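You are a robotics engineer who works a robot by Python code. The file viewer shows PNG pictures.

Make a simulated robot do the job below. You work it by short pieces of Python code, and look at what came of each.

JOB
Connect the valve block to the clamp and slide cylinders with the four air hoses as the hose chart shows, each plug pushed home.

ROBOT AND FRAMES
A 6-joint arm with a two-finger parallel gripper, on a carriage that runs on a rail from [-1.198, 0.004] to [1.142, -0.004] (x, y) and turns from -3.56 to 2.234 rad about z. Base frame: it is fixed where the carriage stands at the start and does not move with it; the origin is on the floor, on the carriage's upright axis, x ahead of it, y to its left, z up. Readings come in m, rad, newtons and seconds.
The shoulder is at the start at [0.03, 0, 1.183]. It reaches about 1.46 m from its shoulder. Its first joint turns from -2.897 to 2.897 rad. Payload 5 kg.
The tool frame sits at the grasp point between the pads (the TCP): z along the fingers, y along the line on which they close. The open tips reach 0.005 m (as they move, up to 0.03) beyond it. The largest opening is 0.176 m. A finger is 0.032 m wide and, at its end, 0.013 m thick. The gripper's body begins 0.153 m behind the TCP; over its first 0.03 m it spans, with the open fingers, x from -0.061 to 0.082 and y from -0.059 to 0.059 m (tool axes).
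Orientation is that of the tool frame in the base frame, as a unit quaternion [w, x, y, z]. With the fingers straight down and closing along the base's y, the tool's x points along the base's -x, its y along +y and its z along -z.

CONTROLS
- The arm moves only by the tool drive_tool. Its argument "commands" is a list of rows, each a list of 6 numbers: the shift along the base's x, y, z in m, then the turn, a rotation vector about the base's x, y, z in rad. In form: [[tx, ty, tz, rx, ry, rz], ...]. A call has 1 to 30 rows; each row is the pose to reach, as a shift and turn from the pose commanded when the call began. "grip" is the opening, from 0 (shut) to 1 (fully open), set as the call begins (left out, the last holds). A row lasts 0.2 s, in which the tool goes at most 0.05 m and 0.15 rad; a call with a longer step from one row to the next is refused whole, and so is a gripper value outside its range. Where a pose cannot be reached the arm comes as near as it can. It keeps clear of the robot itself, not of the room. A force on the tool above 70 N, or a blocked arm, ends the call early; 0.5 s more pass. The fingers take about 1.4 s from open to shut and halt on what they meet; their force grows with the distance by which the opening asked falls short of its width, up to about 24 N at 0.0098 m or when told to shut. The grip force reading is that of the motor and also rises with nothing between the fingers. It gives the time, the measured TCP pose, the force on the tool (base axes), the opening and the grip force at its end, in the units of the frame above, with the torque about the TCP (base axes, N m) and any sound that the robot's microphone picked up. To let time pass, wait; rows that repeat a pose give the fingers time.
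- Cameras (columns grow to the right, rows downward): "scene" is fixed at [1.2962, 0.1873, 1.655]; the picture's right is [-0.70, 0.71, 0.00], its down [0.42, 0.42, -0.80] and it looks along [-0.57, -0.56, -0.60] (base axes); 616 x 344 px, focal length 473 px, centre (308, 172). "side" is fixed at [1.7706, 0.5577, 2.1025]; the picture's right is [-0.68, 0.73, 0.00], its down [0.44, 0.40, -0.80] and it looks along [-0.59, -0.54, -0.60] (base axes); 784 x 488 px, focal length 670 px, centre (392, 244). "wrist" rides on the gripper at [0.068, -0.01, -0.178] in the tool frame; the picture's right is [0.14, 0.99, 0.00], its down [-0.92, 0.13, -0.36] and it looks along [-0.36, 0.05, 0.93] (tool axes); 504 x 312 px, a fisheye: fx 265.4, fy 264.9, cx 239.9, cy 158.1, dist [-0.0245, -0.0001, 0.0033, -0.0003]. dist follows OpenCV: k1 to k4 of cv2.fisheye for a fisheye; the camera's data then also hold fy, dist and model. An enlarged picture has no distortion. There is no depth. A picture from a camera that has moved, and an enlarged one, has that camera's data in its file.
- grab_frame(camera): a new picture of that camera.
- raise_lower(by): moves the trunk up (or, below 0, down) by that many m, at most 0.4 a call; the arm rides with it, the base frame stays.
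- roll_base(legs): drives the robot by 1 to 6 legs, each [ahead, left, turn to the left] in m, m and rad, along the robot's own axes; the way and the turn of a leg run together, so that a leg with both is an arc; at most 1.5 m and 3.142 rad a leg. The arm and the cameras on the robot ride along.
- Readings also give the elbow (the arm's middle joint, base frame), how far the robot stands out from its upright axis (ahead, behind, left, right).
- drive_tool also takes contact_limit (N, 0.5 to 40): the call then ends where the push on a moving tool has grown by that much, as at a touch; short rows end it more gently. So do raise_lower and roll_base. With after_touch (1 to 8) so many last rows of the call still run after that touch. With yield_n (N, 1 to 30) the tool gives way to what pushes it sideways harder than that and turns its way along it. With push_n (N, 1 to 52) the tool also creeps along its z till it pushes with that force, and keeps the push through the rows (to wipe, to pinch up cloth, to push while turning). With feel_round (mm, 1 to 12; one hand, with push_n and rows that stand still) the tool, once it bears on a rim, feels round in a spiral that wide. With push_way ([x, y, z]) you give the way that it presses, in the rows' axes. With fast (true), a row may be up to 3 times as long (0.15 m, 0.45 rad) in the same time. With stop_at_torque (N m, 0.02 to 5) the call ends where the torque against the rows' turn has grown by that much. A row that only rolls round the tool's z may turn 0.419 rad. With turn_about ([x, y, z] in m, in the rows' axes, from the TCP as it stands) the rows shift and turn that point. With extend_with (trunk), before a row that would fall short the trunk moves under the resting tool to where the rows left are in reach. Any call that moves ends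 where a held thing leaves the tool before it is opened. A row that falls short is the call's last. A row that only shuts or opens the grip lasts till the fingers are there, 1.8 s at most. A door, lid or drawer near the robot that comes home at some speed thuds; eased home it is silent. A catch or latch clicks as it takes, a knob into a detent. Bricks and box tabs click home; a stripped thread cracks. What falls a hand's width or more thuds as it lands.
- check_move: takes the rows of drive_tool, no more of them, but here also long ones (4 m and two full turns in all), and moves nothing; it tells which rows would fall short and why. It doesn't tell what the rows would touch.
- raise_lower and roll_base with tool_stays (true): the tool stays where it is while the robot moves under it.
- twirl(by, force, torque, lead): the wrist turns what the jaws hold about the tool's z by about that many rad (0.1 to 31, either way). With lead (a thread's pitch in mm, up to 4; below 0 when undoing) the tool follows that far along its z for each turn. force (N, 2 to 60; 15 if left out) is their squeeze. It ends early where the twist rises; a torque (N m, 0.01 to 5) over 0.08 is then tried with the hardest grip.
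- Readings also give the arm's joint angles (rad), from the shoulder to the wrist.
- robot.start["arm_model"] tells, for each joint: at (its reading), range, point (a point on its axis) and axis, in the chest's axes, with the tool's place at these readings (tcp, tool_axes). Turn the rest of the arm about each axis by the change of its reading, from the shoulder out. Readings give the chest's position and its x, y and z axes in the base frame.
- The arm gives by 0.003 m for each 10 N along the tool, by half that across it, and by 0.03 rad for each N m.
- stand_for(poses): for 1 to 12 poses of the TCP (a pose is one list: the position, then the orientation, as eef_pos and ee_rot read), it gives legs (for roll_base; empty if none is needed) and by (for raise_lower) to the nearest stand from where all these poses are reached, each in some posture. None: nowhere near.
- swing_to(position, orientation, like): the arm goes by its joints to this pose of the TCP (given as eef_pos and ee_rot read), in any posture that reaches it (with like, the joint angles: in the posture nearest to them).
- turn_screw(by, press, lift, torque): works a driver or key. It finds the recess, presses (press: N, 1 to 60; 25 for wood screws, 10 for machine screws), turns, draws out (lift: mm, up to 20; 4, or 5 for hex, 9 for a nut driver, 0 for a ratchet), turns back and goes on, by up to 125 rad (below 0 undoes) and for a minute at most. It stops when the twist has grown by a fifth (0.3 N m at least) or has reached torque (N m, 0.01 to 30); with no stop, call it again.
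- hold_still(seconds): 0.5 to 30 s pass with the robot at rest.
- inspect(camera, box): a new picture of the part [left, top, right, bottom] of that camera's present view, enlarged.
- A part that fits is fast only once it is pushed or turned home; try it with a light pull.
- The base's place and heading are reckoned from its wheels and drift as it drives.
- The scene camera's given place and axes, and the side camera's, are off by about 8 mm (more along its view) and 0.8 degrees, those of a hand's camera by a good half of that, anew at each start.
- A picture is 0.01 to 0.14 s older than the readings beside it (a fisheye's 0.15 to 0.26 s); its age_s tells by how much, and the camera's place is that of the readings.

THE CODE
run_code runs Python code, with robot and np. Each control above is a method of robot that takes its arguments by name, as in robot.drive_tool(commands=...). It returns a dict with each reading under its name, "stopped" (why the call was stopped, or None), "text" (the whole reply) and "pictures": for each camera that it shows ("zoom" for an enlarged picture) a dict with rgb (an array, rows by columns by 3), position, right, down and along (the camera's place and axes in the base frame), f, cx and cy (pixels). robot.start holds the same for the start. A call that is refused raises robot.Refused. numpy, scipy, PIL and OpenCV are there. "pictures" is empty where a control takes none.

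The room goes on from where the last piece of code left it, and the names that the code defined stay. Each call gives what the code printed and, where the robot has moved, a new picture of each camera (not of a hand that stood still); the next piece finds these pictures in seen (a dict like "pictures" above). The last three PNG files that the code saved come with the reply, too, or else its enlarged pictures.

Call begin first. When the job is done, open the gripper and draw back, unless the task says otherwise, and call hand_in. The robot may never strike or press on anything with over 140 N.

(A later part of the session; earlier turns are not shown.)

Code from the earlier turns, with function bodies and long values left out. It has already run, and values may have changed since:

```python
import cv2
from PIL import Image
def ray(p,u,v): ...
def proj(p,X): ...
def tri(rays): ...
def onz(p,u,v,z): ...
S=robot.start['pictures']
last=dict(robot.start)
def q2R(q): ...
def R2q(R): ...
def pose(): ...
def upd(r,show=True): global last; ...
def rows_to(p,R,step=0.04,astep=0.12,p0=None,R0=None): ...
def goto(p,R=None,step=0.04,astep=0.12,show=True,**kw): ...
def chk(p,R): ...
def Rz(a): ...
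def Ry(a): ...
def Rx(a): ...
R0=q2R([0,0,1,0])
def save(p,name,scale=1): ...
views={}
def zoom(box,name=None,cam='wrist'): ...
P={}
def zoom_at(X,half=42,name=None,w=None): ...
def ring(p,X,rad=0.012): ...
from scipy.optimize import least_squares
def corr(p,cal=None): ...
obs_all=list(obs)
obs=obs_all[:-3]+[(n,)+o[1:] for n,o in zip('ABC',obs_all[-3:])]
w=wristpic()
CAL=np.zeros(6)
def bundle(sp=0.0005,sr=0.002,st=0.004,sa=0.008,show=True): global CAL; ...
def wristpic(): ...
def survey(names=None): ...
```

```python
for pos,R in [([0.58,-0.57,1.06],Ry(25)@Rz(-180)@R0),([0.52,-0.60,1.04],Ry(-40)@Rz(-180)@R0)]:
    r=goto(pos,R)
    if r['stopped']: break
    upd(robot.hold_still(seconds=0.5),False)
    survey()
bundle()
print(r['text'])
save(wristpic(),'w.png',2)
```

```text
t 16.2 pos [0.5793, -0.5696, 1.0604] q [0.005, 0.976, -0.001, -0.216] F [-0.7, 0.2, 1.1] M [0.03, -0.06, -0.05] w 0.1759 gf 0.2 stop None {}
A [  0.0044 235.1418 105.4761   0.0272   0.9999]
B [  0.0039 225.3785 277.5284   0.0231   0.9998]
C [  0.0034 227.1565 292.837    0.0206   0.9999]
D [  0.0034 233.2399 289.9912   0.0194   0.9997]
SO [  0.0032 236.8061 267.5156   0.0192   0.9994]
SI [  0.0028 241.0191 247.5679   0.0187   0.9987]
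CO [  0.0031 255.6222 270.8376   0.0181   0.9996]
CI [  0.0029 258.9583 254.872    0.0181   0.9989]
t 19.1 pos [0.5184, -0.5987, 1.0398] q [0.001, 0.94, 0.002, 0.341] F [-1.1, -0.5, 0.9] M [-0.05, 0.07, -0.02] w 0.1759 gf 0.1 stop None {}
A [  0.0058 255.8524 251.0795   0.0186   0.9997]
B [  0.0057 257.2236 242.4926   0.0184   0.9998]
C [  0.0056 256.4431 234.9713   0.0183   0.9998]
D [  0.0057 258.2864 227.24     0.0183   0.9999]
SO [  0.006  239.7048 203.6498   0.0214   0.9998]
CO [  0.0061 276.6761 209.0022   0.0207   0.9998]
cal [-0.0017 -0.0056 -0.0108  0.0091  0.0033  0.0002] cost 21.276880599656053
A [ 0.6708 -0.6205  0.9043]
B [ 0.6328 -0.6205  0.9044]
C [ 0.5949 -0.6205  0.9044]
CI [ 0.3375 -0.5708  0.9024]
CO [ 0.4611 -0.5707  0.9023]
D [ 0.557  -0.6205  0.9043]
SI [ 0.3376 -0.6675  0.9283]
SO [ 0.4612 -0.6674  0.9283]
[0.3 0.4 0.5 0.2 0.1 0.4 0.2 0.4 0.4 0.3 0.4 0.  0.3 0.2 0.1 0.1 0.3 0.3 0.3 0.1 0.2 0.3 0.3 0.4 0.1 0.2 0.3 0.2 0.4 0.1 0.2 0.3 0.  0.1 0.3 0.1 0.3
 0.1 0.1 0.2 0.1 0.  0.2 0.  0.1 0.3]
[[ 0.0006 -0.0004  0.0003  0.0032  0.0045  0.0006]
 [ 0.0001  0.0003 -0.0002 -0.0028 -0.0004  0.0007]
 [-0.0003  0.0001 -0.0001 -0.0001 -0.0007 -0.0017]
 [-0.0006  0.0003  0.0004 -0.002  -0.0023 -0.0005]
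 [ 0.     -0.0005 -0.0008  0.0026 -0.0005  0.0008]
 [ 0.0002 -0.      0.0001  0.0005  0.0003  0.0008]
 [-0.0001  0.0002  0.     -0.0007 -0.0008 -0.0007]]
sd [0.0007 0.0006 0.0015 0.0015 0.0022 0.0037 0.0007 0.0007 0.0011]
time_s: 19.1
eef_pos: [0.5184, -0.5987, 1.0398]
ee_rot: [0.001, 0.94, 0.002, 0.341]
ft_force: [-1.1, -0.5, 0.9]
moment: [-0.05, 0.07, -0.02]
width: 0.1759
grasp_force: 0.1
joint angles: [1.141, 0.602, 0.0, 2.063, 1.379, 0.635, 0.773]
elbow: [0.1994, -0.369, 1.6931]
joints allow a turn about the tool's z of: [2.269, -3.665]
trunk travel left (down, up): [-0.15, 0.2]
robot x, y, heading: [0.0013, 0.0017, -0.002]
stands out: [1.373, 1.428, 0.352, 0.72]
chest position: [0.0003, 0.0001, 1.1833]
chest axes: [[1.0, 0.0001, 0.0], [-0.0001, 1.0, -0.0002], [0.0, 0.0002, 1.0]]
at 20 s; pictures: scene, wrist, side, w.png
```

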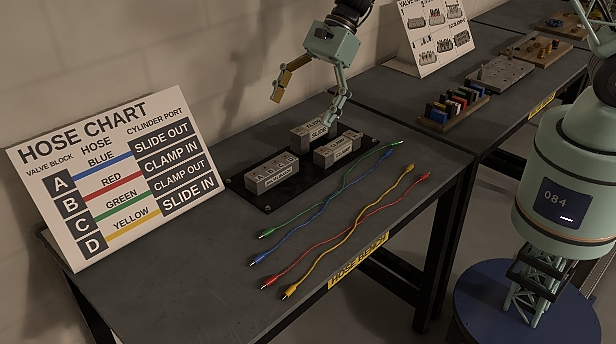

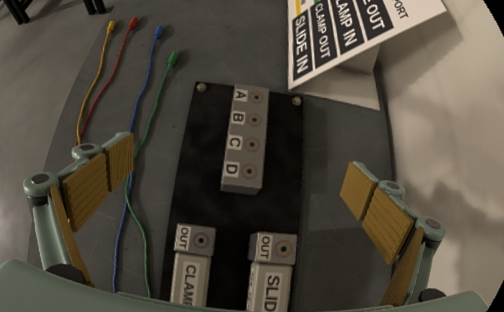

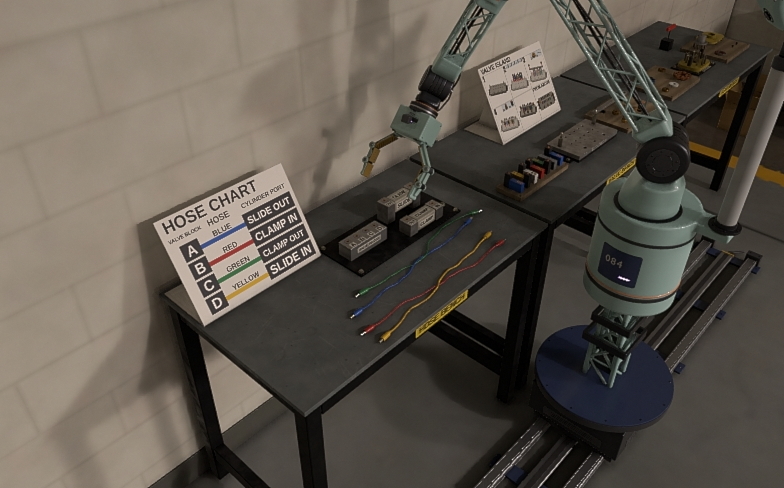

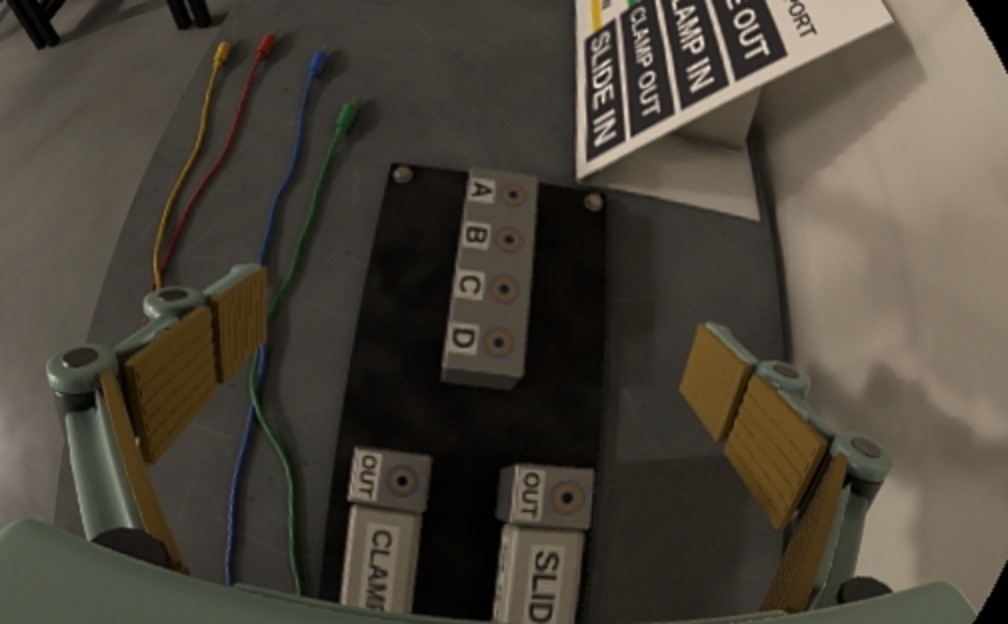

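```python
views['w_a']=wristpic()
zoom([95,5,195,75],'pl_a')
def grip(width,n=1):
    return upd(robot.drive_tool(commands=[[0]*6]*n,grip=float(np.clip(width/0.176,0,1))))
Rp=Ry(-40)@Rz(-180)@R0
goto([0.78,-0.42,1.0],Rp)
grip(0.014)
upd(robot.hold_still(seconds=0.5))
w=wristpic(); save(w,'w.png',2)
u,v=proj(S['scene'],pose()[0]); p=zoom([u-60,v-60,u+60,v+30],'sc_f','scene'); save(p,'s.png',2)
u,v=proj(S['side'],pose()[0]); p=zoom([u-70,v-60,u+70,v+30],'sd_f','side'); save(p,'s2.png')
```

```text
t 21.6 pos [0.7804, -0.421, 0.999] q [0.001, 0.941, 0.0, 0.339] F [-0.9, -0.1, 1.0] M [0.0, 0.0, 0.0] w 0.1759 gf 0.0 stop None {}
t 23.3 pos [0.78, -0.421, 0.9986] q [-0.001, 0.941, -0.001, 0.339] F [0.2, 0.4, 0.2] M [-0.02, 0.02, -0.03] w 0.014 gf 0.1 stop None {}
t 23.8 pos [0.78, -0.4209, 0.9986] q [-0.001, 0.941, -0.001, 0.339] F [-0.6, 0.4, 0.1] M [0.02, 0.01, -0.01] w 0.014 gf 0.1 stop None {}
at 24 s; pictures: scene, wrist, side, w.png, s.png, s2.png
```

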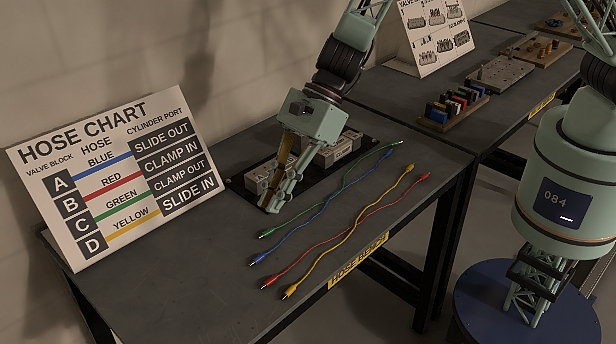

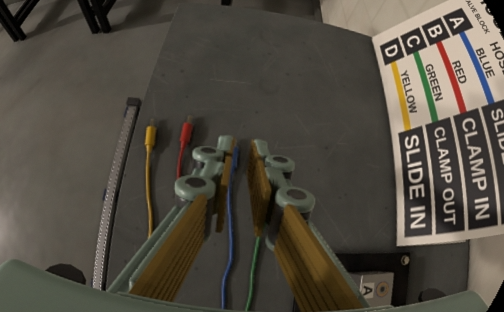

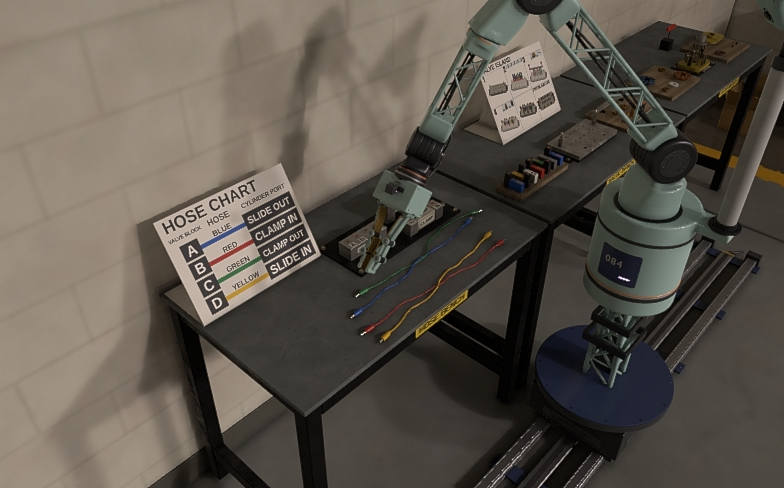

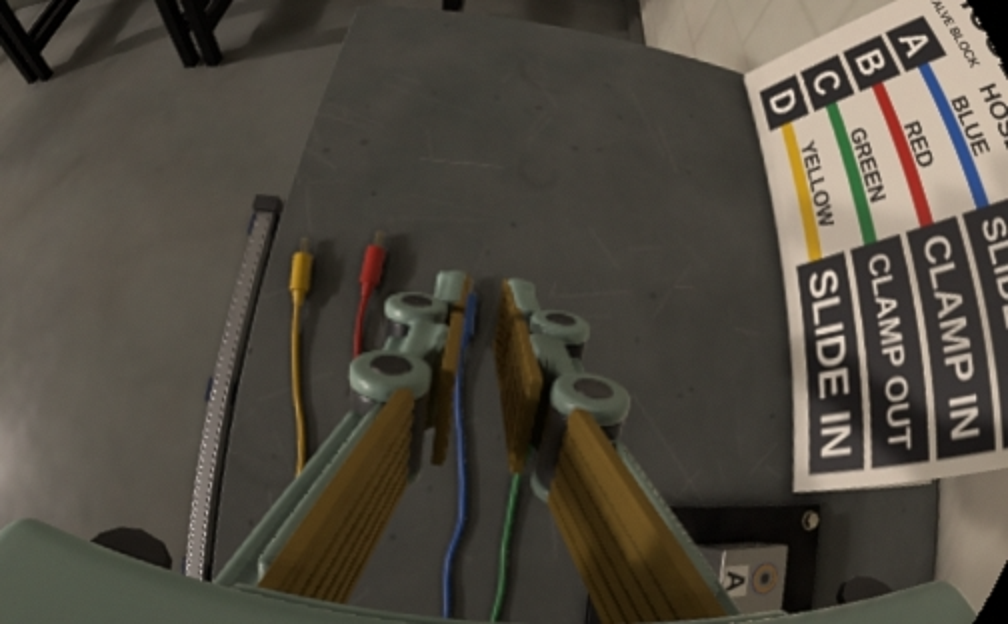

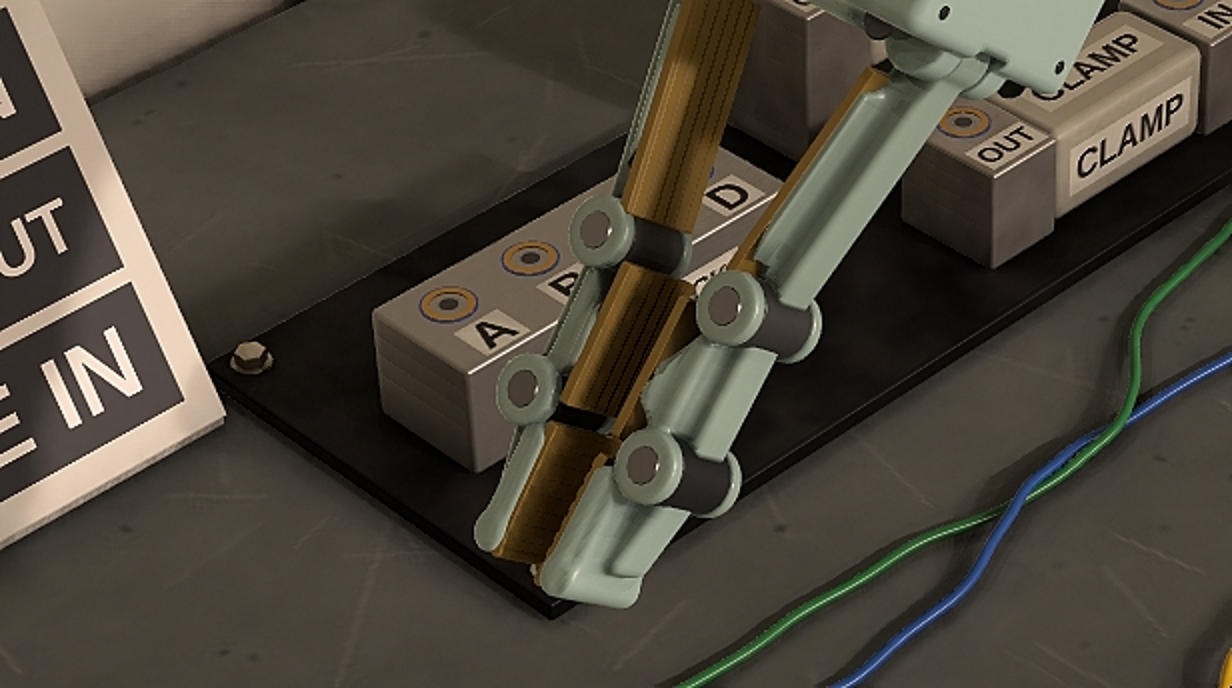

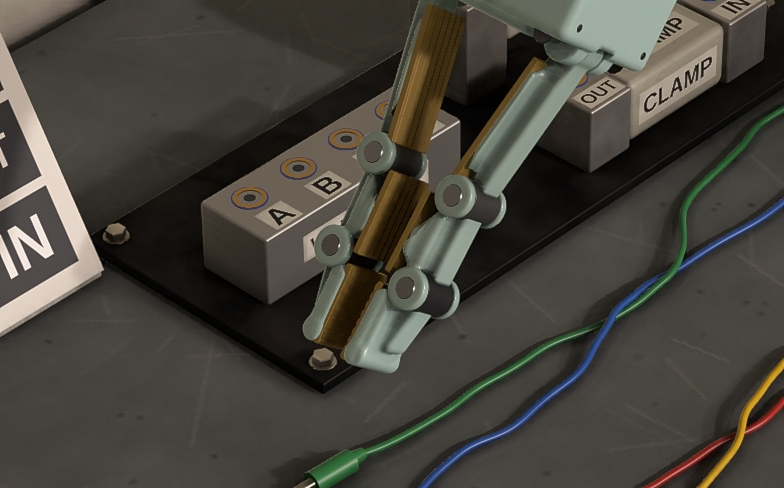

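```python
zoom([185,110,305,210],'w_f')
Rd=Rz(-180)@R0
goto([0.76,-0.41,1.02],Ry(-25)@Rd,grip=1.0)
upd(robot.hold_still(seconds=0.5))
w=wristpic(); views['w_b']=w
p=zoom_at([0.83,-0.39,0.857],90,'pl_b',w); save(p,'a.png',2)
goto([0.55,-0.42,1.02],Ry(-20)@Rd)
upd(robot.hold_still(seconds=0.5))
w=wristpic(); views['w_c']=w; save(w,'b.png',2)
p=zoom_at([0.56,-0.42,0.857],90,'cr',w); save(p,'c.png',2)
```

```text
t 25.4 pos [0.7619, -0.409, 1.0212] q [0.001, 0.976, 0.002, 0.219] F [-0.1, 0.3, -0.2] M [0.02, -0.02, 0.01] w 0.1755 gf 0.0 stop None {}
t 25.9 pos [0.7621, -0.4088, 1.0209] q [0.001, 0.976, 0.002, 0.219] F [0.3, -0.4, -0.1] M [-0.01, -0.01, 0.02] w 0.1755 gf 0.1 stop None {}
t 27.5 pos [0.5477, -0.4215, 1.0205] q [0.001, 0.983, -0.003, 0.181] F [-0.1, 0.3, 0.0] M [0.01, 0.08, -0.02] w 0.1755 gf 0.0 stop None {}
t 28.0 pos [0.5482, -0.4217, 1.0197] q [0.0, 0.985, -0.002, 0.175] F [-0.7, 0.0, 0.3] M [-0.06, -0.01, 0.0] w 0.1755 gf 0.0 stop None {}
at 28 s; pictures: scene, wrist, side, a.png, b.png, c.png
```

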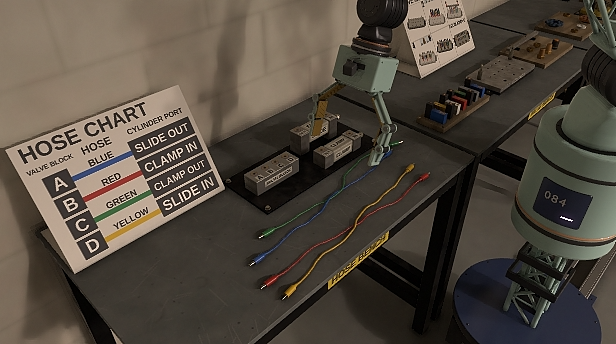

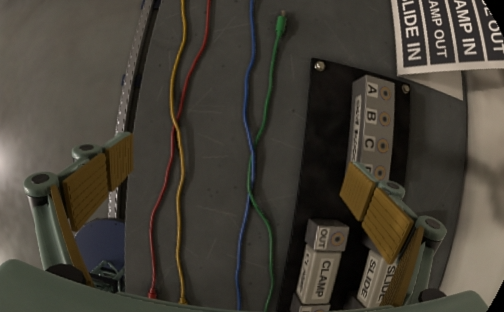

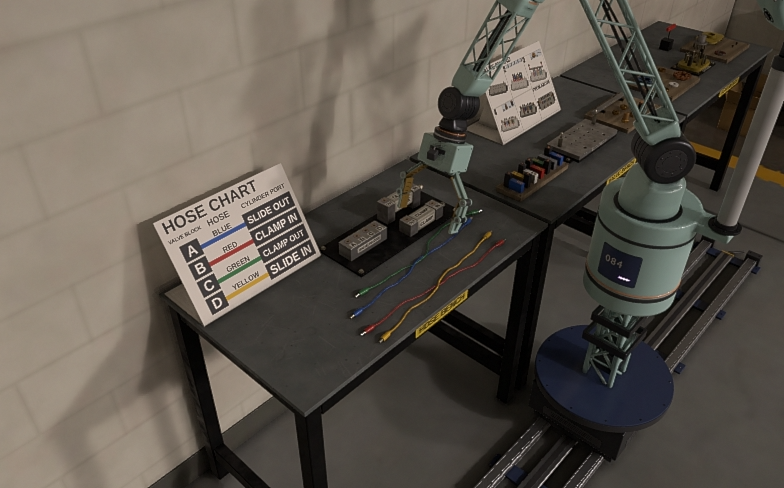

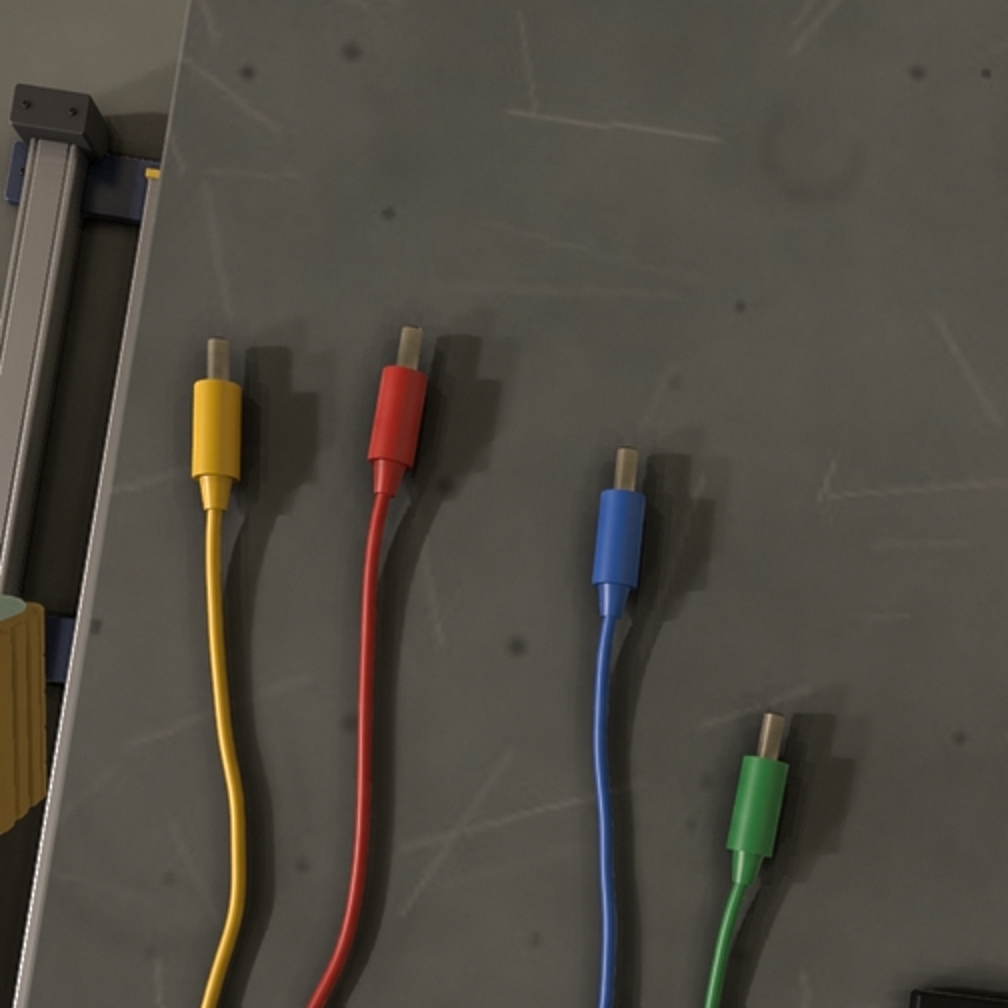

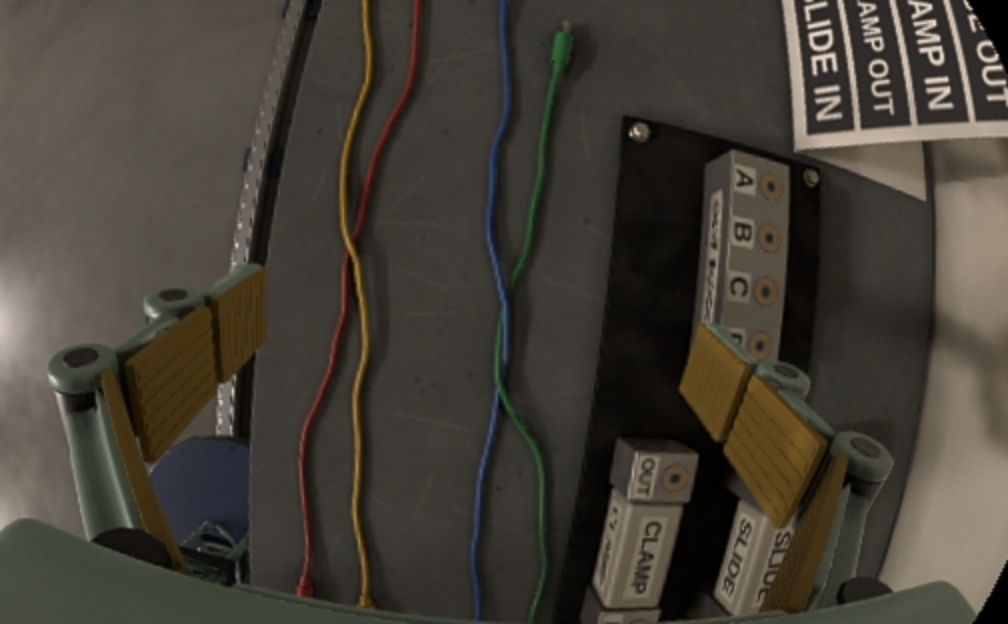

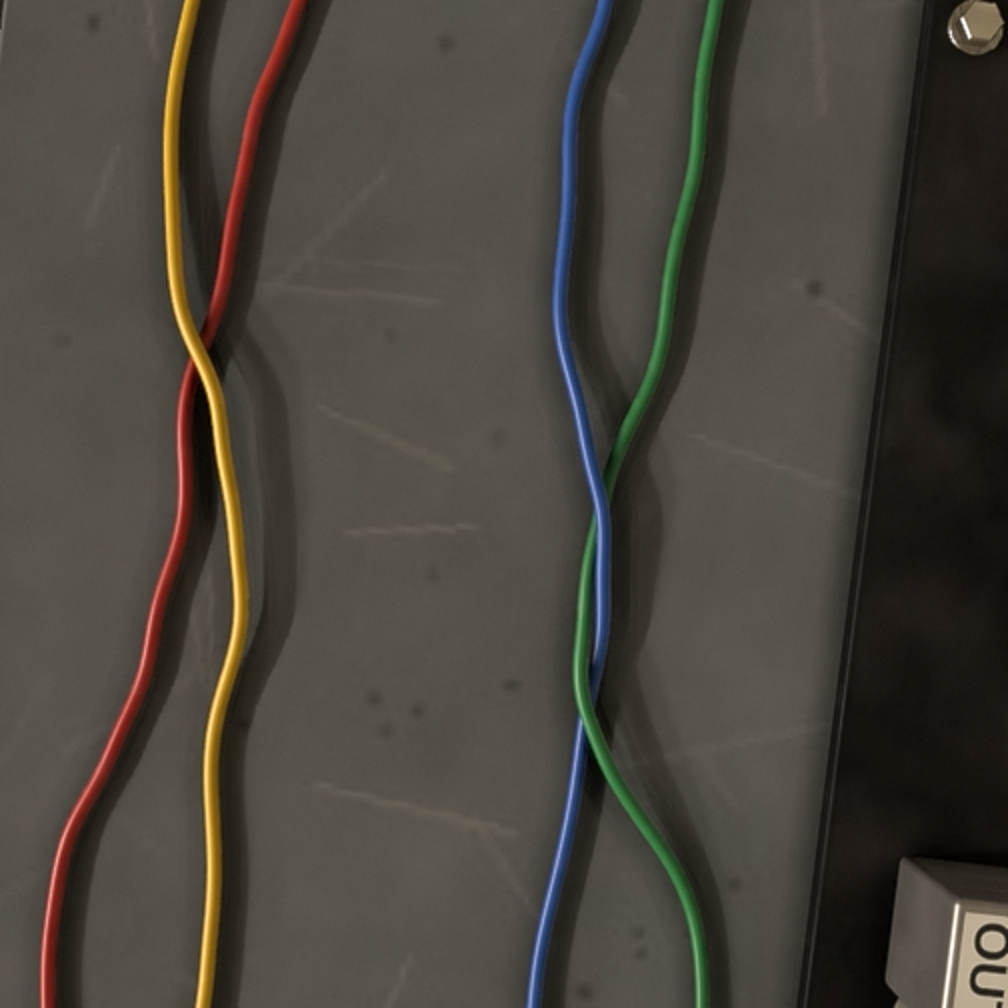

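```python
b=corr(views['pl_b']); c=corr(views['v1c'])
# v1c belongs to view 0: use its fitted pose error
c=corr(views['v1c'],CAL+np.array([0.0006,-0.0004,0.0003,0.0032,0.0045,0.0006]))
pl=dict(y=[((218,339),(351,366)),((217,380),(354,351)),((216,476),(359,313)),((214,508),(362,297))],
        r=[((412,327),(254,372)),((405,368),(260,357)),((391,462),(269,319)),((384,494),(275,305))],
        b=[((627,448),(150,324)),((622,490),(154,309)),((615,584),(160,267)),((611,614),(164,252))],
        g=[((773,714),(82,210)),((765,758),(88,194)),((750,852),(98,150)),((741,882),(103,134))])
for k,L in pl.items():
    for (u,v),(u2,v2) in L:
        X,e=tri([ray(b,u/2,v/2),ray(c,u2,v2)]); print(k,X,np.round(e,4),onz(b,u/2,v/2,0.86))
print('dia', 46/2/b['f']*((np.array([0.85,-0.35,0.86])-b['position'])@b['along']), 'pin',21/2/b['f']*((np.array([0.85,-0.35,0.86])-b['position'])@b['along']))
save(views['v1c'],'a.png',2)
p=zoom([215,95,395,215],'sc2','scene')
p=zoom([310,170,490,290],'sd2','side')
```

```text
y [ 0.88   -0.2935  0.8519] [0.0001 0.0001] [ 0.8771 -0.2957  0.86  ]
y [ 0.8675 -0.2956  0.8533] [0.0002 0.0002] [ 0.8653 -0.2972  0.86  ]
y [ 0.8397 -0.3001  0.8537] [0.0007 0.0007] [ 0.8379 -0.3011  0.86  ]
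y [ 0.8309 -0.3     0.8509] [0.0005 0.0005] [ 0.8287 -0.3019  0.86  ]
r [ 0.8918 -0.3484  0.8528] [0. 0.] [ 0.889  -0.3493  0.86  ]
r [ 0.8788 -0.3484  0.8543] [0.0001 0.0001] [ 0.8767 -0.349   0.86  ]
r [ 0.8512 -0.3489  0.8535] [0.0009 0.0009] [ 0.849  -0.3489  0.86  ]
r [ 0.8416 -0.3479  0.853 ] [0.0007 0.0007] [ 0.8396 -0.3483  0.86  ]
b [ 0.8649 -0.4154  0.8537] [0. 0.] [ 0.863  -0.4151  0.86  ]
b [ 0.8519 -0.4158  0.8557] [0.0004 0.0004] [ 0.8505 -0.4152  0.86  ]
b [ 0.8248 -0.4175  0.8532] [0.0005 0.0005] [ 0.8231 -0.4167  0.86  ]
b [ 0.8159 -0.4172  0.8517] [0.0001 0.0001] [ 0.8144 -0.4167  0.86  ]
g [ 0.7929 -0.4675  0.8541] [0. 0.] [ 0.7922 -0.4664  0.86  ]
g [ 0.7799 -0.4665  0.8568] [0.0004 0.0004] [ 0.7794 -0.4656  0.86  ]
g [ 0.7527 -0.4658  0.8553] [0.0006 0.0006] [ 0.7523 -0.4645  0.86  ]
g [ 0.7438 -0.4646  0.8534] [0.0006 0.0006] [ 0.7436 -0.4629  0.86  ]
dia 0.013099268299421084 pin 0.0059801007453878854
at 28 s; pictures: a.png
```

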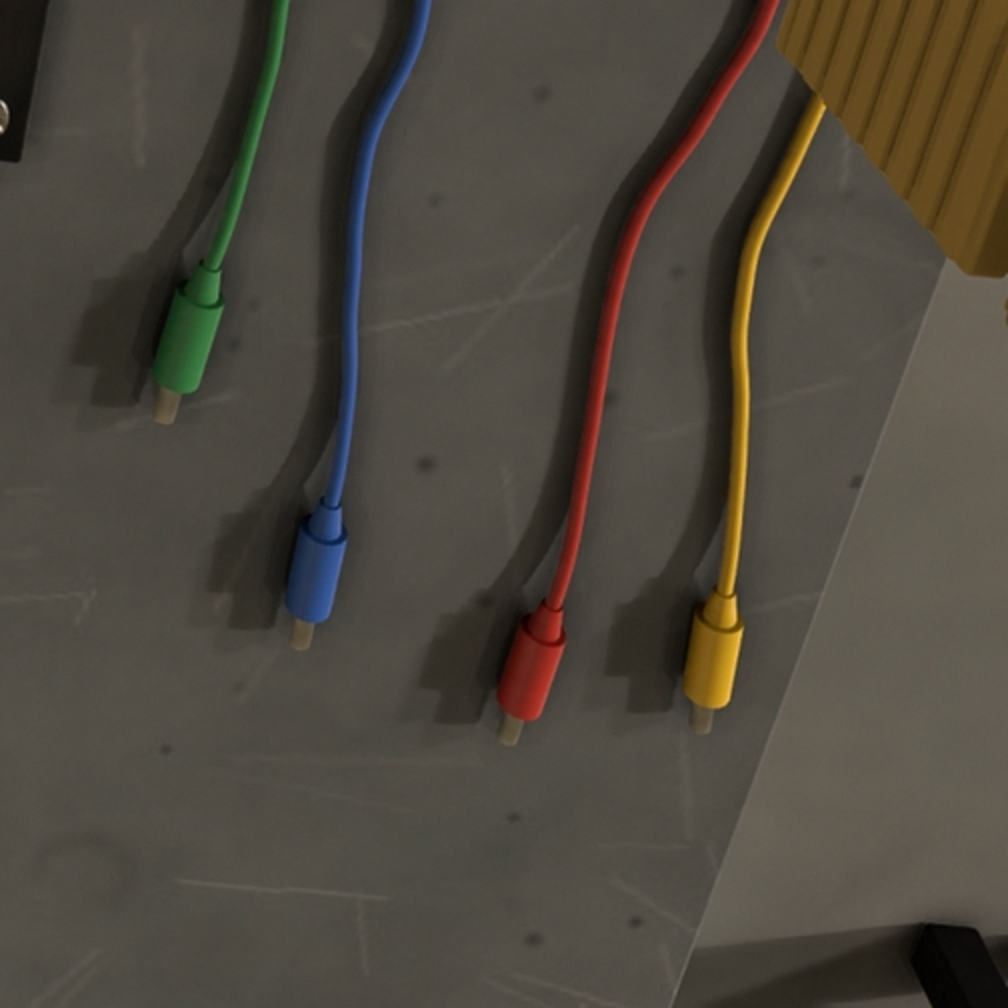

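```python
save(views['sc2'],'a.png',2); save(views['sd2'],'b.png'); save(views['w_f'],'c.png',2)
```

```text
at 28 s; pictures: a.png, b.png, c.png
```

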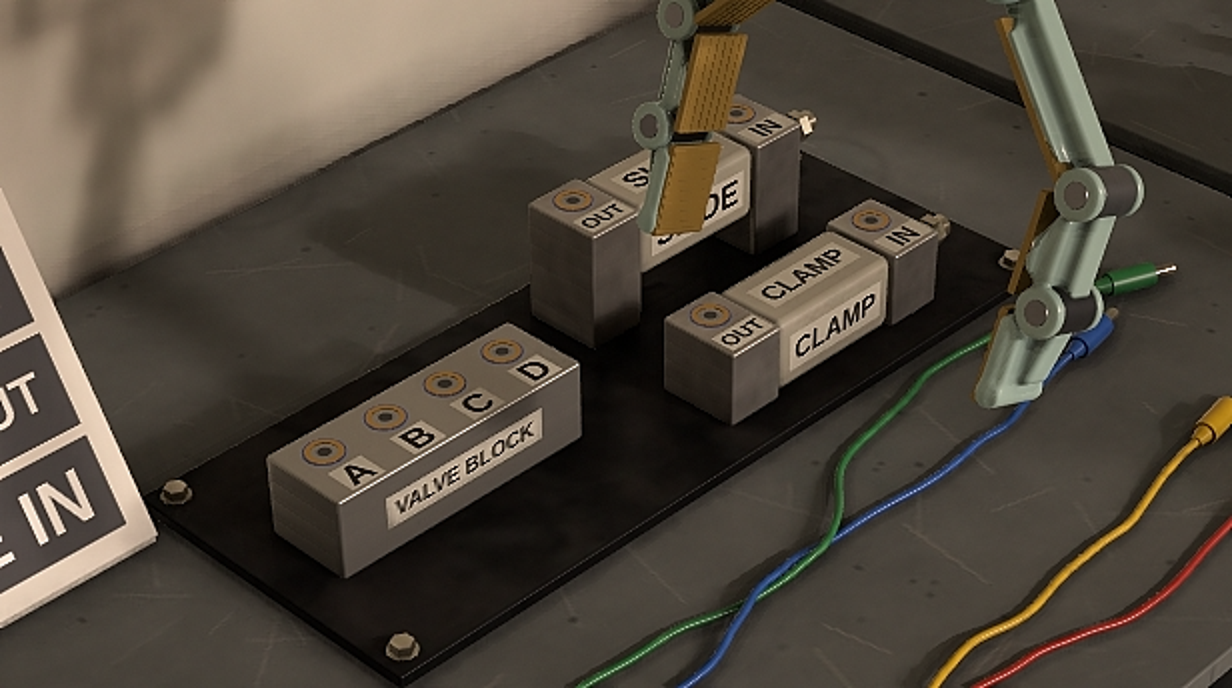

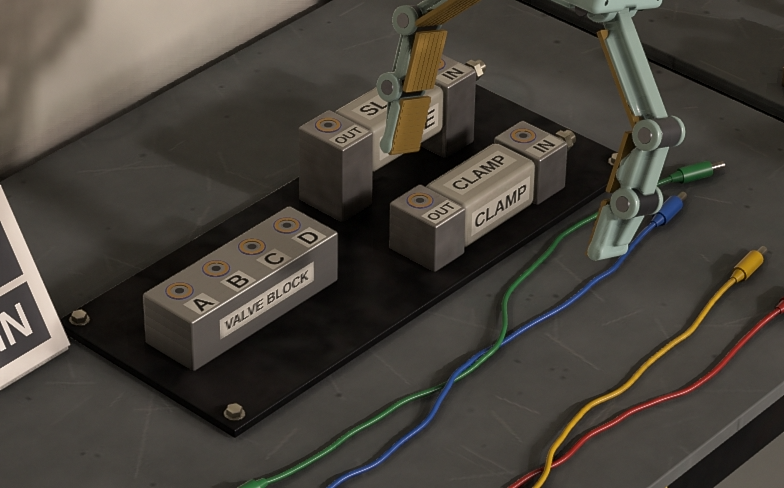

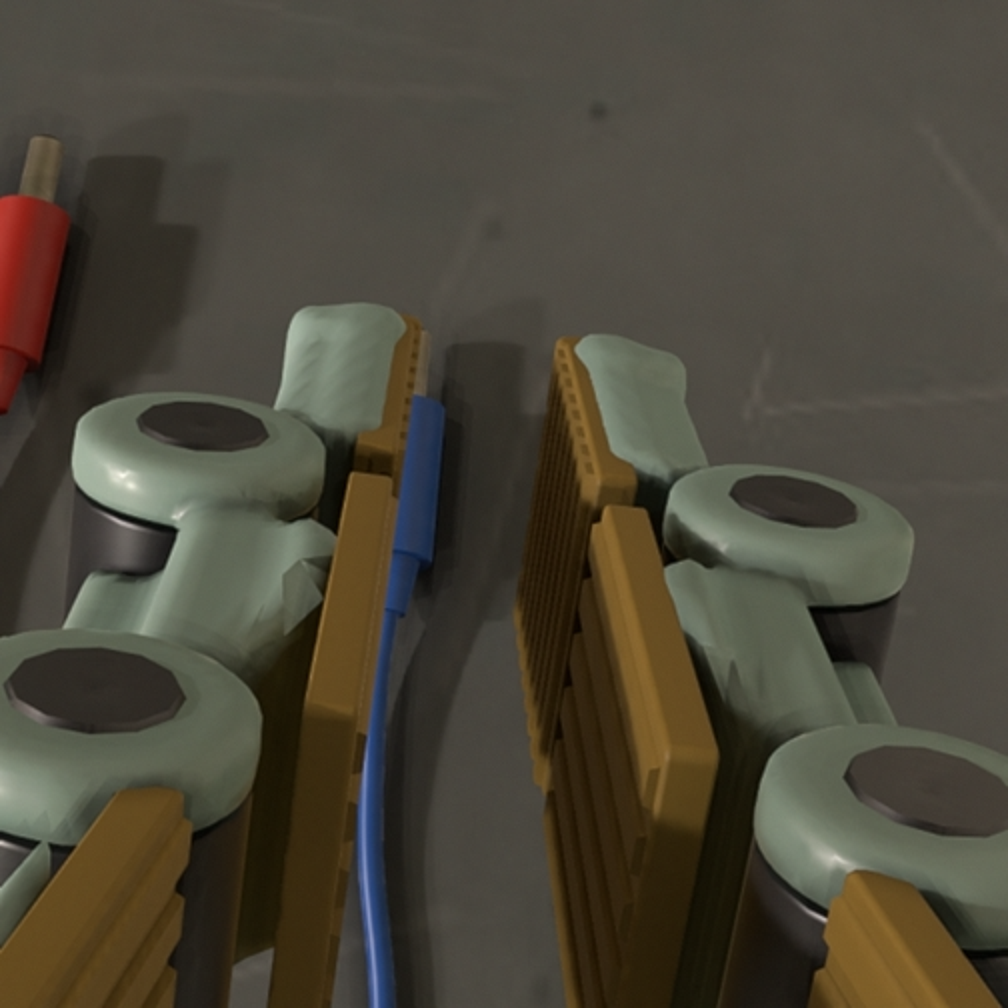

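```python
def fitcam(L):
    def res(x):
        out=[]
        for p,X,uv,sg in L: out+=list((proj(corr(p,x),X)-uv)/sg)
        return np.r_[out,x[:3]/0.008,x[3:]/0.014]
    s=least_squares(res,np.zeros(6),x_scale=0.001); print(s.x,np.round(s.fun[:-6],1)); return s.x
sc=views['sc2']; sd=views['sd2']
L=[(sc,P[n],np.array(uv)/2,0.7) for n,uv in dict(A=(324,452),B=(385,417),C=(444,384),D=(502,352),SO=(572,201),SI=(736,113),CO=(710,315),CI=(870,219)).items()]
L+=[(S['scene'],np.array(X),np.array(uv),1.5) for X,uv in [([0.880,-0.2935,0.852],(283.5,298.5)),([0.8918,-0.3484,0.852],(261.5,288.5)),([0.8649,-0.4154,0.852],(250,265)),([0.7929,-0.4675,0.852],(259.5,237.5))]]
CS=fitcam(L)
L=[(sd,P[n],np.array(uv),0.7) for n,uv in dict(A=(179,291),B=(216,268),C=(252,246),D=(287,225),SO=(328,125),CO=(420,200),CI=(523,135)).items()]
L+=[(S['side'],np.array(X),np.array(uv),1.5) for X,uv in [([0.880,-0.2935,0.852],(379,342)),([0.8918,-0.3484,0.852],(360,334.5)),([0.8649,-0.4154,0.852],(349.5,317.5)),([0.7929,-0.4675,0.852],(355.5,297))]]
CD=fitcam(L)
wf=corr(views['w_f']); sf=corr(views['sc_f'],CS); sdf=corr(views['sd_f'],CD); tp,tR=views['w_f']['tcp']
def tool(X,tp=tp,tR=tR): return tR.T@(X-tp)
def ony(p,u,v,y,tcp=None):
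    tp,tR=tcp or p['tcp']; o,d=ray(p,u,v); o=tR.T@(o-tp); d=tR.T@d; return o+d*(y-o[1])/d[1]
print('cam in tool',tool(wf['position']))
X,e=tri([ray(wf,558/2,340/2),ray(sf,497/2,553/2)]); print(tool(X),e)
X,e=tri([ray(wf,418/2,318/2),ray(sf,535/2,578/2)]); print(tool(X),e)
X,e=tri([ray(wf,600/2,480/2),ray(sf,548/2,428/2)]); print(tool(X),e)
X,e=tri([ray(wf,203/2,425/2),ray(sf,643/2,466/2)]); print('hinge',tool(X),e)
X,e=tri([ray(wf,793/2,500/2),ray(sf,524/2,387/2)]); print('hinge',tool(X),e)
X,e=tri([ray(wf,95/2,688/2),ray(sf,725/2,309/2)]); print('hinge2',tool(X),e)
X,e=tri([ray(wf,935/2,790/2),ray(sf,596/2,229/2)]); print('hinge2',tool(X),e)
for uv in [(497,553),(548,428),(615,440),(550,563)]: print(ony(sf,uv[0]/2,uv[1]/2,0.007))
```

```text
[ 0.0078  0.0032 -0.0007  0.0091  0.0026  0.0145] [ 0.6 -0.3  0.6 -0.1  0.6 -0.4 -0.1 -0.6  0.1 -0.1 -1.1  0.8 -0.2 -0.5 -0.2  0.3 -1.   1.8 -0.8  1.  -0.2  1.3 -0.5  1.2]
[ 0.0079  0.005   0.0016 -0.0028  0.0028 -0.0014] [ 0.8 -0.9  0.2  0.  -0.2  0.3 -0.2 -0.1  0.  -0.1 -0.3 -0.1 -0.3  0.3 -0.   1.5  0.4  1.2  0.4  1.1 -0.1  0.4]
cam in tool [ 0.0767 -0.0124 -0.188 ]
[0.015  0.0078 0.0264] [0.00037118411660591637, 0.00037118411660601975]
[ 0.0148 -0.0074  0.0264] [0.0002865350926314373, 0.000286535092631142]
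[ 0.0145  0.0103 -0.012 ] [0.001004888102600058, 0.0010048881026001341]
hinge [ 0.0157 -0.025  -0.0173] [0.0003024436970242476, 0.00030244369702418235]
hinge [ 0.0163  0.0249 -0.0183] [0.00037531579100733015, 0.00037531579100747294]
hinge2 [ 0.015  -0.0264 -0.0666] [0.00034727469186918614, 0.00034727469186905213]
hinge2 [ 0.0159  0.0265 -0.0679] [0.0004473700646691792, 0.00044737006466894446]
[0.0165 0.007  0.0261]
[ 0.0202  0.007  -0.0129]
[-0.0102  0.007  -0.0143]
[-0.0077  0.007   0.0259]
at 28 s; pictures: none, as the robot has not moved
```

```python
ez=np.array([0,0,1.])
RB,LB,RP,LP,LC=0.0068,0.028,0.003,0.013,0.010
def unit(v): v=np.array(v,float); return v/np.linalg.norm(v)
def grasp_pose(Xb,u,a=60,s0=0.009,h=0.0057):
    u=unit([u[0],u[1],0]); a=np.radians(a)
    x=np.cos(a)*u+np.sin(a)*ez; z=np.sin(a)*u-np.cos(a)*ez; y=np.cross(z,x)
    C1=np.array(Xb)+s0*u-h*ez
    return C1+0.016*x-0.0264*z, np.c_[x,y,z]
def projs(p,X):
    d=X-p['position']; c=np.c_[d@p['right'],d@p['down'],d@p['along']]
    return np.c_[p['cx']+p['f']*c[:,0]/c[:,2],p['cy']+p.get('fy',p['f'])*c[:,1]/c[:,2]]
def circ(C,u,r,n=36):
    a=unit(np.cross(u,[0.3,0.5,0.81])); b=np.cross(u,a); t=np.linspace(0,2*np.pi,n,endpoint=False)
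    return C+r*(np.outer(np.cos(t),a)+np.outer(np.sin(t),b))
def plug_parts(Xb,u):
    return [(circ(Xb,u,RB),circ(Xb+LB*u,u,RB)),(circ(Xb+LB*u,u,RP),circ(Xb+(LB+LP)*u,u,RP)),(circ(Xb,u,0.0045),circ(Xb-LC*u,u,0.003))]
def overlay(p,plugs=[],pts=[],rings=[],name='o.png',scale=2):
    im=cv2.resize(p['rgb'],None,fx=scale,fy=scale,interpolation=cv2.INTER_CUBIC).copy()
    f=lambda X:np.round((projs(p,np.atleast_2d(X)))*scale*16).astype(np.int32)
    for Xb,u in plugs:
        for a,b in plug_parts(np.array(Xb),unit(u)):
            cv2.polylines(im,[cv2.convexHull(f(np.r_[a,b]))],True,(255,0,255),1,cv2.LINE_AA,4)
    for X in rings:
        for r in (0.0092,0.0033): cv2.polylines(im,[f(circ(np.array(X),ez,r))],True,(0,255,255),1,cv2.LINE_AA,4)
    for X in pts: cv2.circle(im,tuple(int(v) for v in f(np.array(X))[0]),40,(0,255,0),1,cv2.LINE_AA,4)
    if name: Image.fromarray(im).save(name)
    return im
Xb=np.array([0.8397,-0.2995,0.852]); u=unit([0.0403,0.006,0])
gp,gR=grasp_pose(Xb,u); print(gp,gR)
chk(gp+[0,0,0.15],gR)
goto(gp+[-0.05,-0.02,0.15],gR,grip=0.04/0.176)
r=goto(gp+[0,0,0.045],gR,step=0.025)
upd(robot.hold_still(seconds=0.5)); print(last['text'])
p=corr(zoom_at(Xb+0.014*u,42,'z'))
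overlay(p,[(Xb,u)])
```

```text
[ 0.8339 -0.3004  0.8734] [[ 0.4945  0.1473  0.8566]
 [ 0.0736 -0.9891  0.1275]
 [ 0.866   0.     -0.5   ]]
every row is in reach
t 30.0 pos [0.7827, -0.322, 1.0241] q [-0.034, 0.865, 0.064, 0.497] F [-0.6, -1.6, 0.3] M [-0.01, 0.05, -0.02] w 0.04 gf 0.1 stop None {}
t 31.5 pos [0.8361, -0.2989, 0.9183] q [-0.04, 0.862, 0.065, 0.501] F [-0.2, -0.2, 0.0] M [-0.02, 0.0, 0.02] w 0.04 gf 0.2 stop None {}
t 32.0 pos [0.8363, -0.2988, 0.9185] q [-0.039, 0.862, 0.064, 0.501] F [0.3, -0.5, 0.1] M [0.03, 0.0, -0.01] w 0.04 gf 0.0 stop None {}
time_s: 32.0
eef_pos: [0.8363, -0.2988, 0.9185]
ee_rot: [-0.039, 0.862, 0.064, 0.501]
ft_force: [0.3, -0.5, 0.1]
mean force: [-0.09, 0.19, -0.02]
moment: [0.03, 0.0, -0.01]
width: 0.04
grasp_force: 0.0
joint angles: [0.583, 0.906, 0.0, 2.152, 2.37, 0.991, 0.07]
elbow: [0.4799, -0.2993, 1.5482]
trunk travel left (down, up): [-0.15, 0.2]
robot x, y, heading: [0.0013, 0.0017, -0.002]
stands out: [1.373, 1.428, 0.352, 0.406]
chest position: [0.0003, -0.0001, 1.1833]
chest axes: [[1.0, 0.0, 0.0], [0.0, 1.0, 0.0], [0.0, 0.0, 1.0]]
at 32 s; pictures: scene, wrist, side, o.png
```

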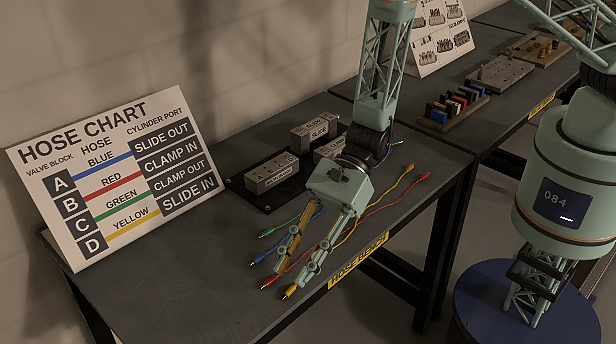

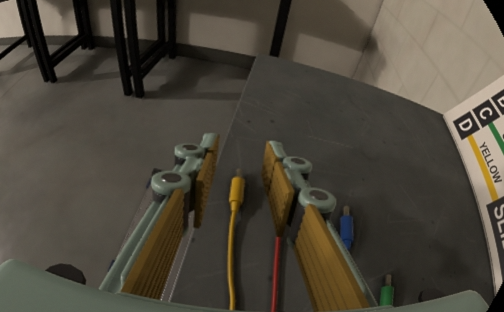

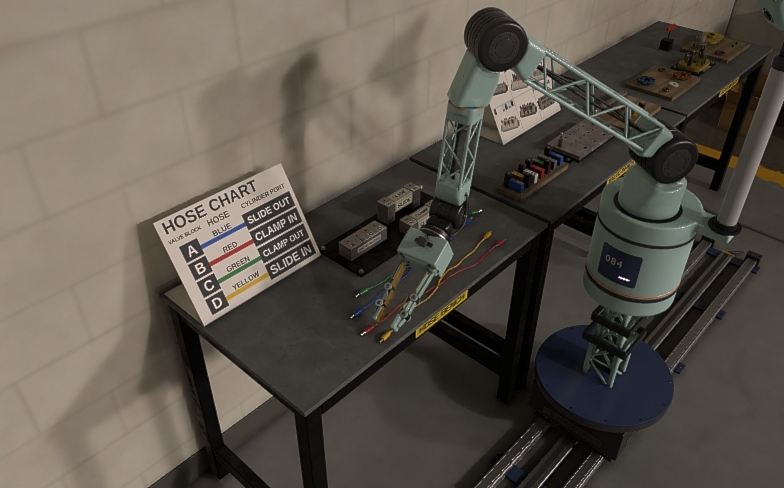

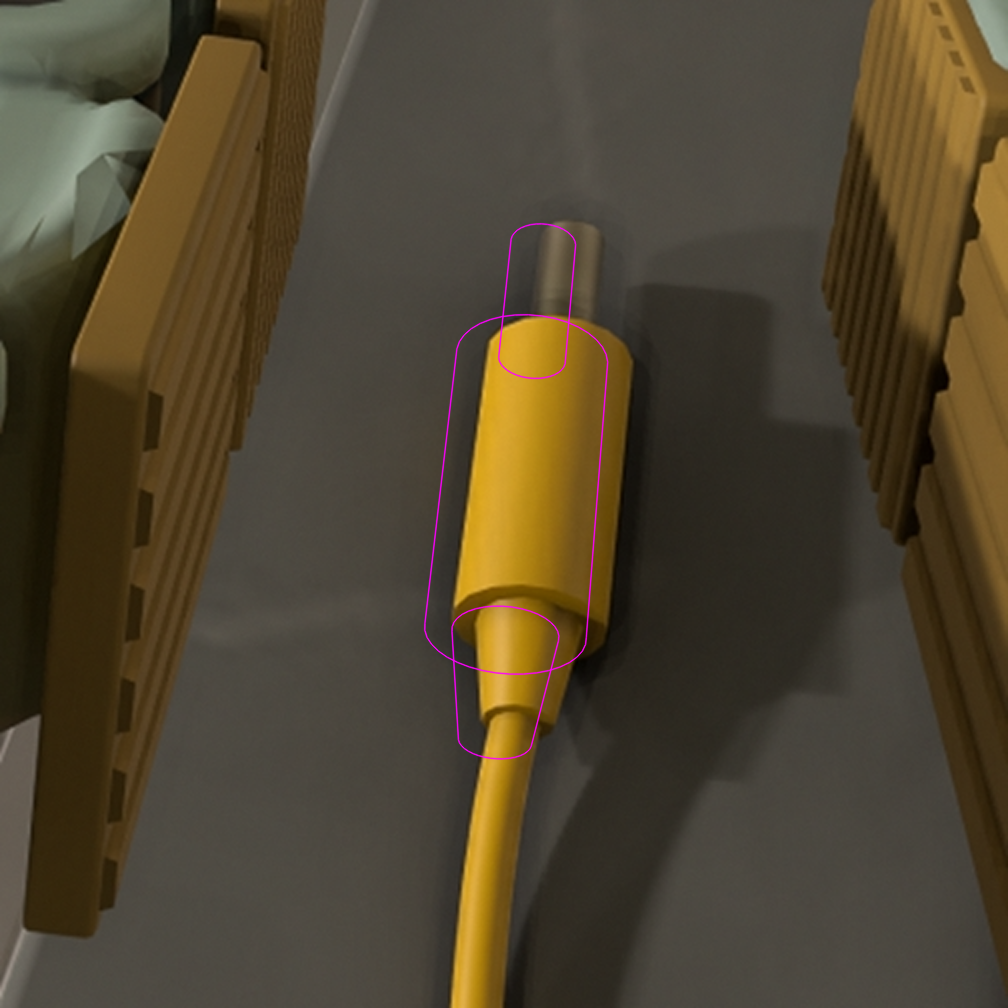

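```python
from scipy import ndimage as ndi
def cmask(img,c):
    hsv=cv2.cvtColor(img,cv2.COLOR_RGB2HSV).astype(int); H,Sa,V=hsv[...,0],hsv[...,1],hsv[...,2]
    m=dict(y=(H>=17)&(H<=30)&(Sa>150)&(V>50),r=((H<=8)|(H>=170))&(Sa>130)&(V>30),g=(H>=48)&(H<=85)&(Sa>100)&(V>22),b=(H>=98)&(H<=125)&(Sa>90)&(V>28))[c]
    return ndi.binary_fill_holes(ndi.binary_opening(m,iterations=1))
def sil_pts(p,Xb,u,ts=np.linspace(0.08,0.92,12)):
    # 3D side silhouette points of the body, and far-end arc
    v=p['position']-Xb; vp=unit(v-(v@u)*u); s=np.cross(u,vp)
    pts=[Xb+t*LB*u+sg*RB*s for sg in (1,-1) for t in ts]
    ang=np.radians(np.r_[np.linspace(-80,-40,4),np.linspace(40,80,4)])
    front=(v-LB*u)@u>0
    for a in ang: pts.append(Xb+LB*u+RB*(np.sin(a)*s+(-1 if front else 1)*np.cos(a)*vp))
    return np.array(pts)
def sdf(m): return ndi.distance_transform_edt(~m)-ndi.distance_transform_edt(m)+np.where(m,0.5,-0.5)
def fit_flat(p,c,Xb,u,z=None):
    m=cmask(p['rgb'],c); lab,n=ndi.label(m); uv=projs(p,np.array([Xb+0.014*u]))[0]
    idx=ndi.distance_transform_edt(~ndi.binary_erosion(m,iterations=3),return_indices=True)[1][:,int(uv[1]),int(uv[0])]
    D=sdf(lab==lab[idx[0],idx[1]]); z=Xb[2] if z is None else z
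    def res(x):
        X=np.array([x[0],x[1],z]); uu=np.array([np.cos(x[2]),np.sin(x[2]),0])
        q=projs(p,sil_pts(p,X,uu))-0.5
        return ndi.map_coordinates(D,[q[:,1],q[:,0]],order=1,mode='nearest')
    best=None
    for dx in (0,0.004,-0.004):
      for dy in (0,0.004,-0.004):
        s=least_squares(res,[Xb[0]+dx,Xb[1]+dy,np.arctan2(u[1],u[0])],x_scale=[0.001,0.001,0.03],diff_step=None,loss='soft_l1')
        if best is None or s.cost<best.cost: best=s
    x=best.x; print('fit',x[:2],np.degrees(x[2]),'res mean/rms px',best.fun.mean(),best.fun.std())
    return np.array([x[0],x[1],z]),np.array([np.cos(x[2]),np.sin(x[2]),0])
RB=0.0065; LB=0.028; LC=0.009
Xb,u=fit_flat(p,'y',Xb,u)
overlay(p,[(Xb,u)])
us,vs=proj(corr(S['scene'],CS),Xb+0.014*u); ps=corr(zoom([us-52,vs-29,us+51,vs+29],None,'scene'),CS); overlay(ps,[(Xb,u)],name='s.png')
```

```text
fit [ 0.8404 -0.3013] 7.1991033744994395 res mean/rms px -0.7532786968162135 0.3242941582905989
at 32 s; pictures: o.png, s.png
```

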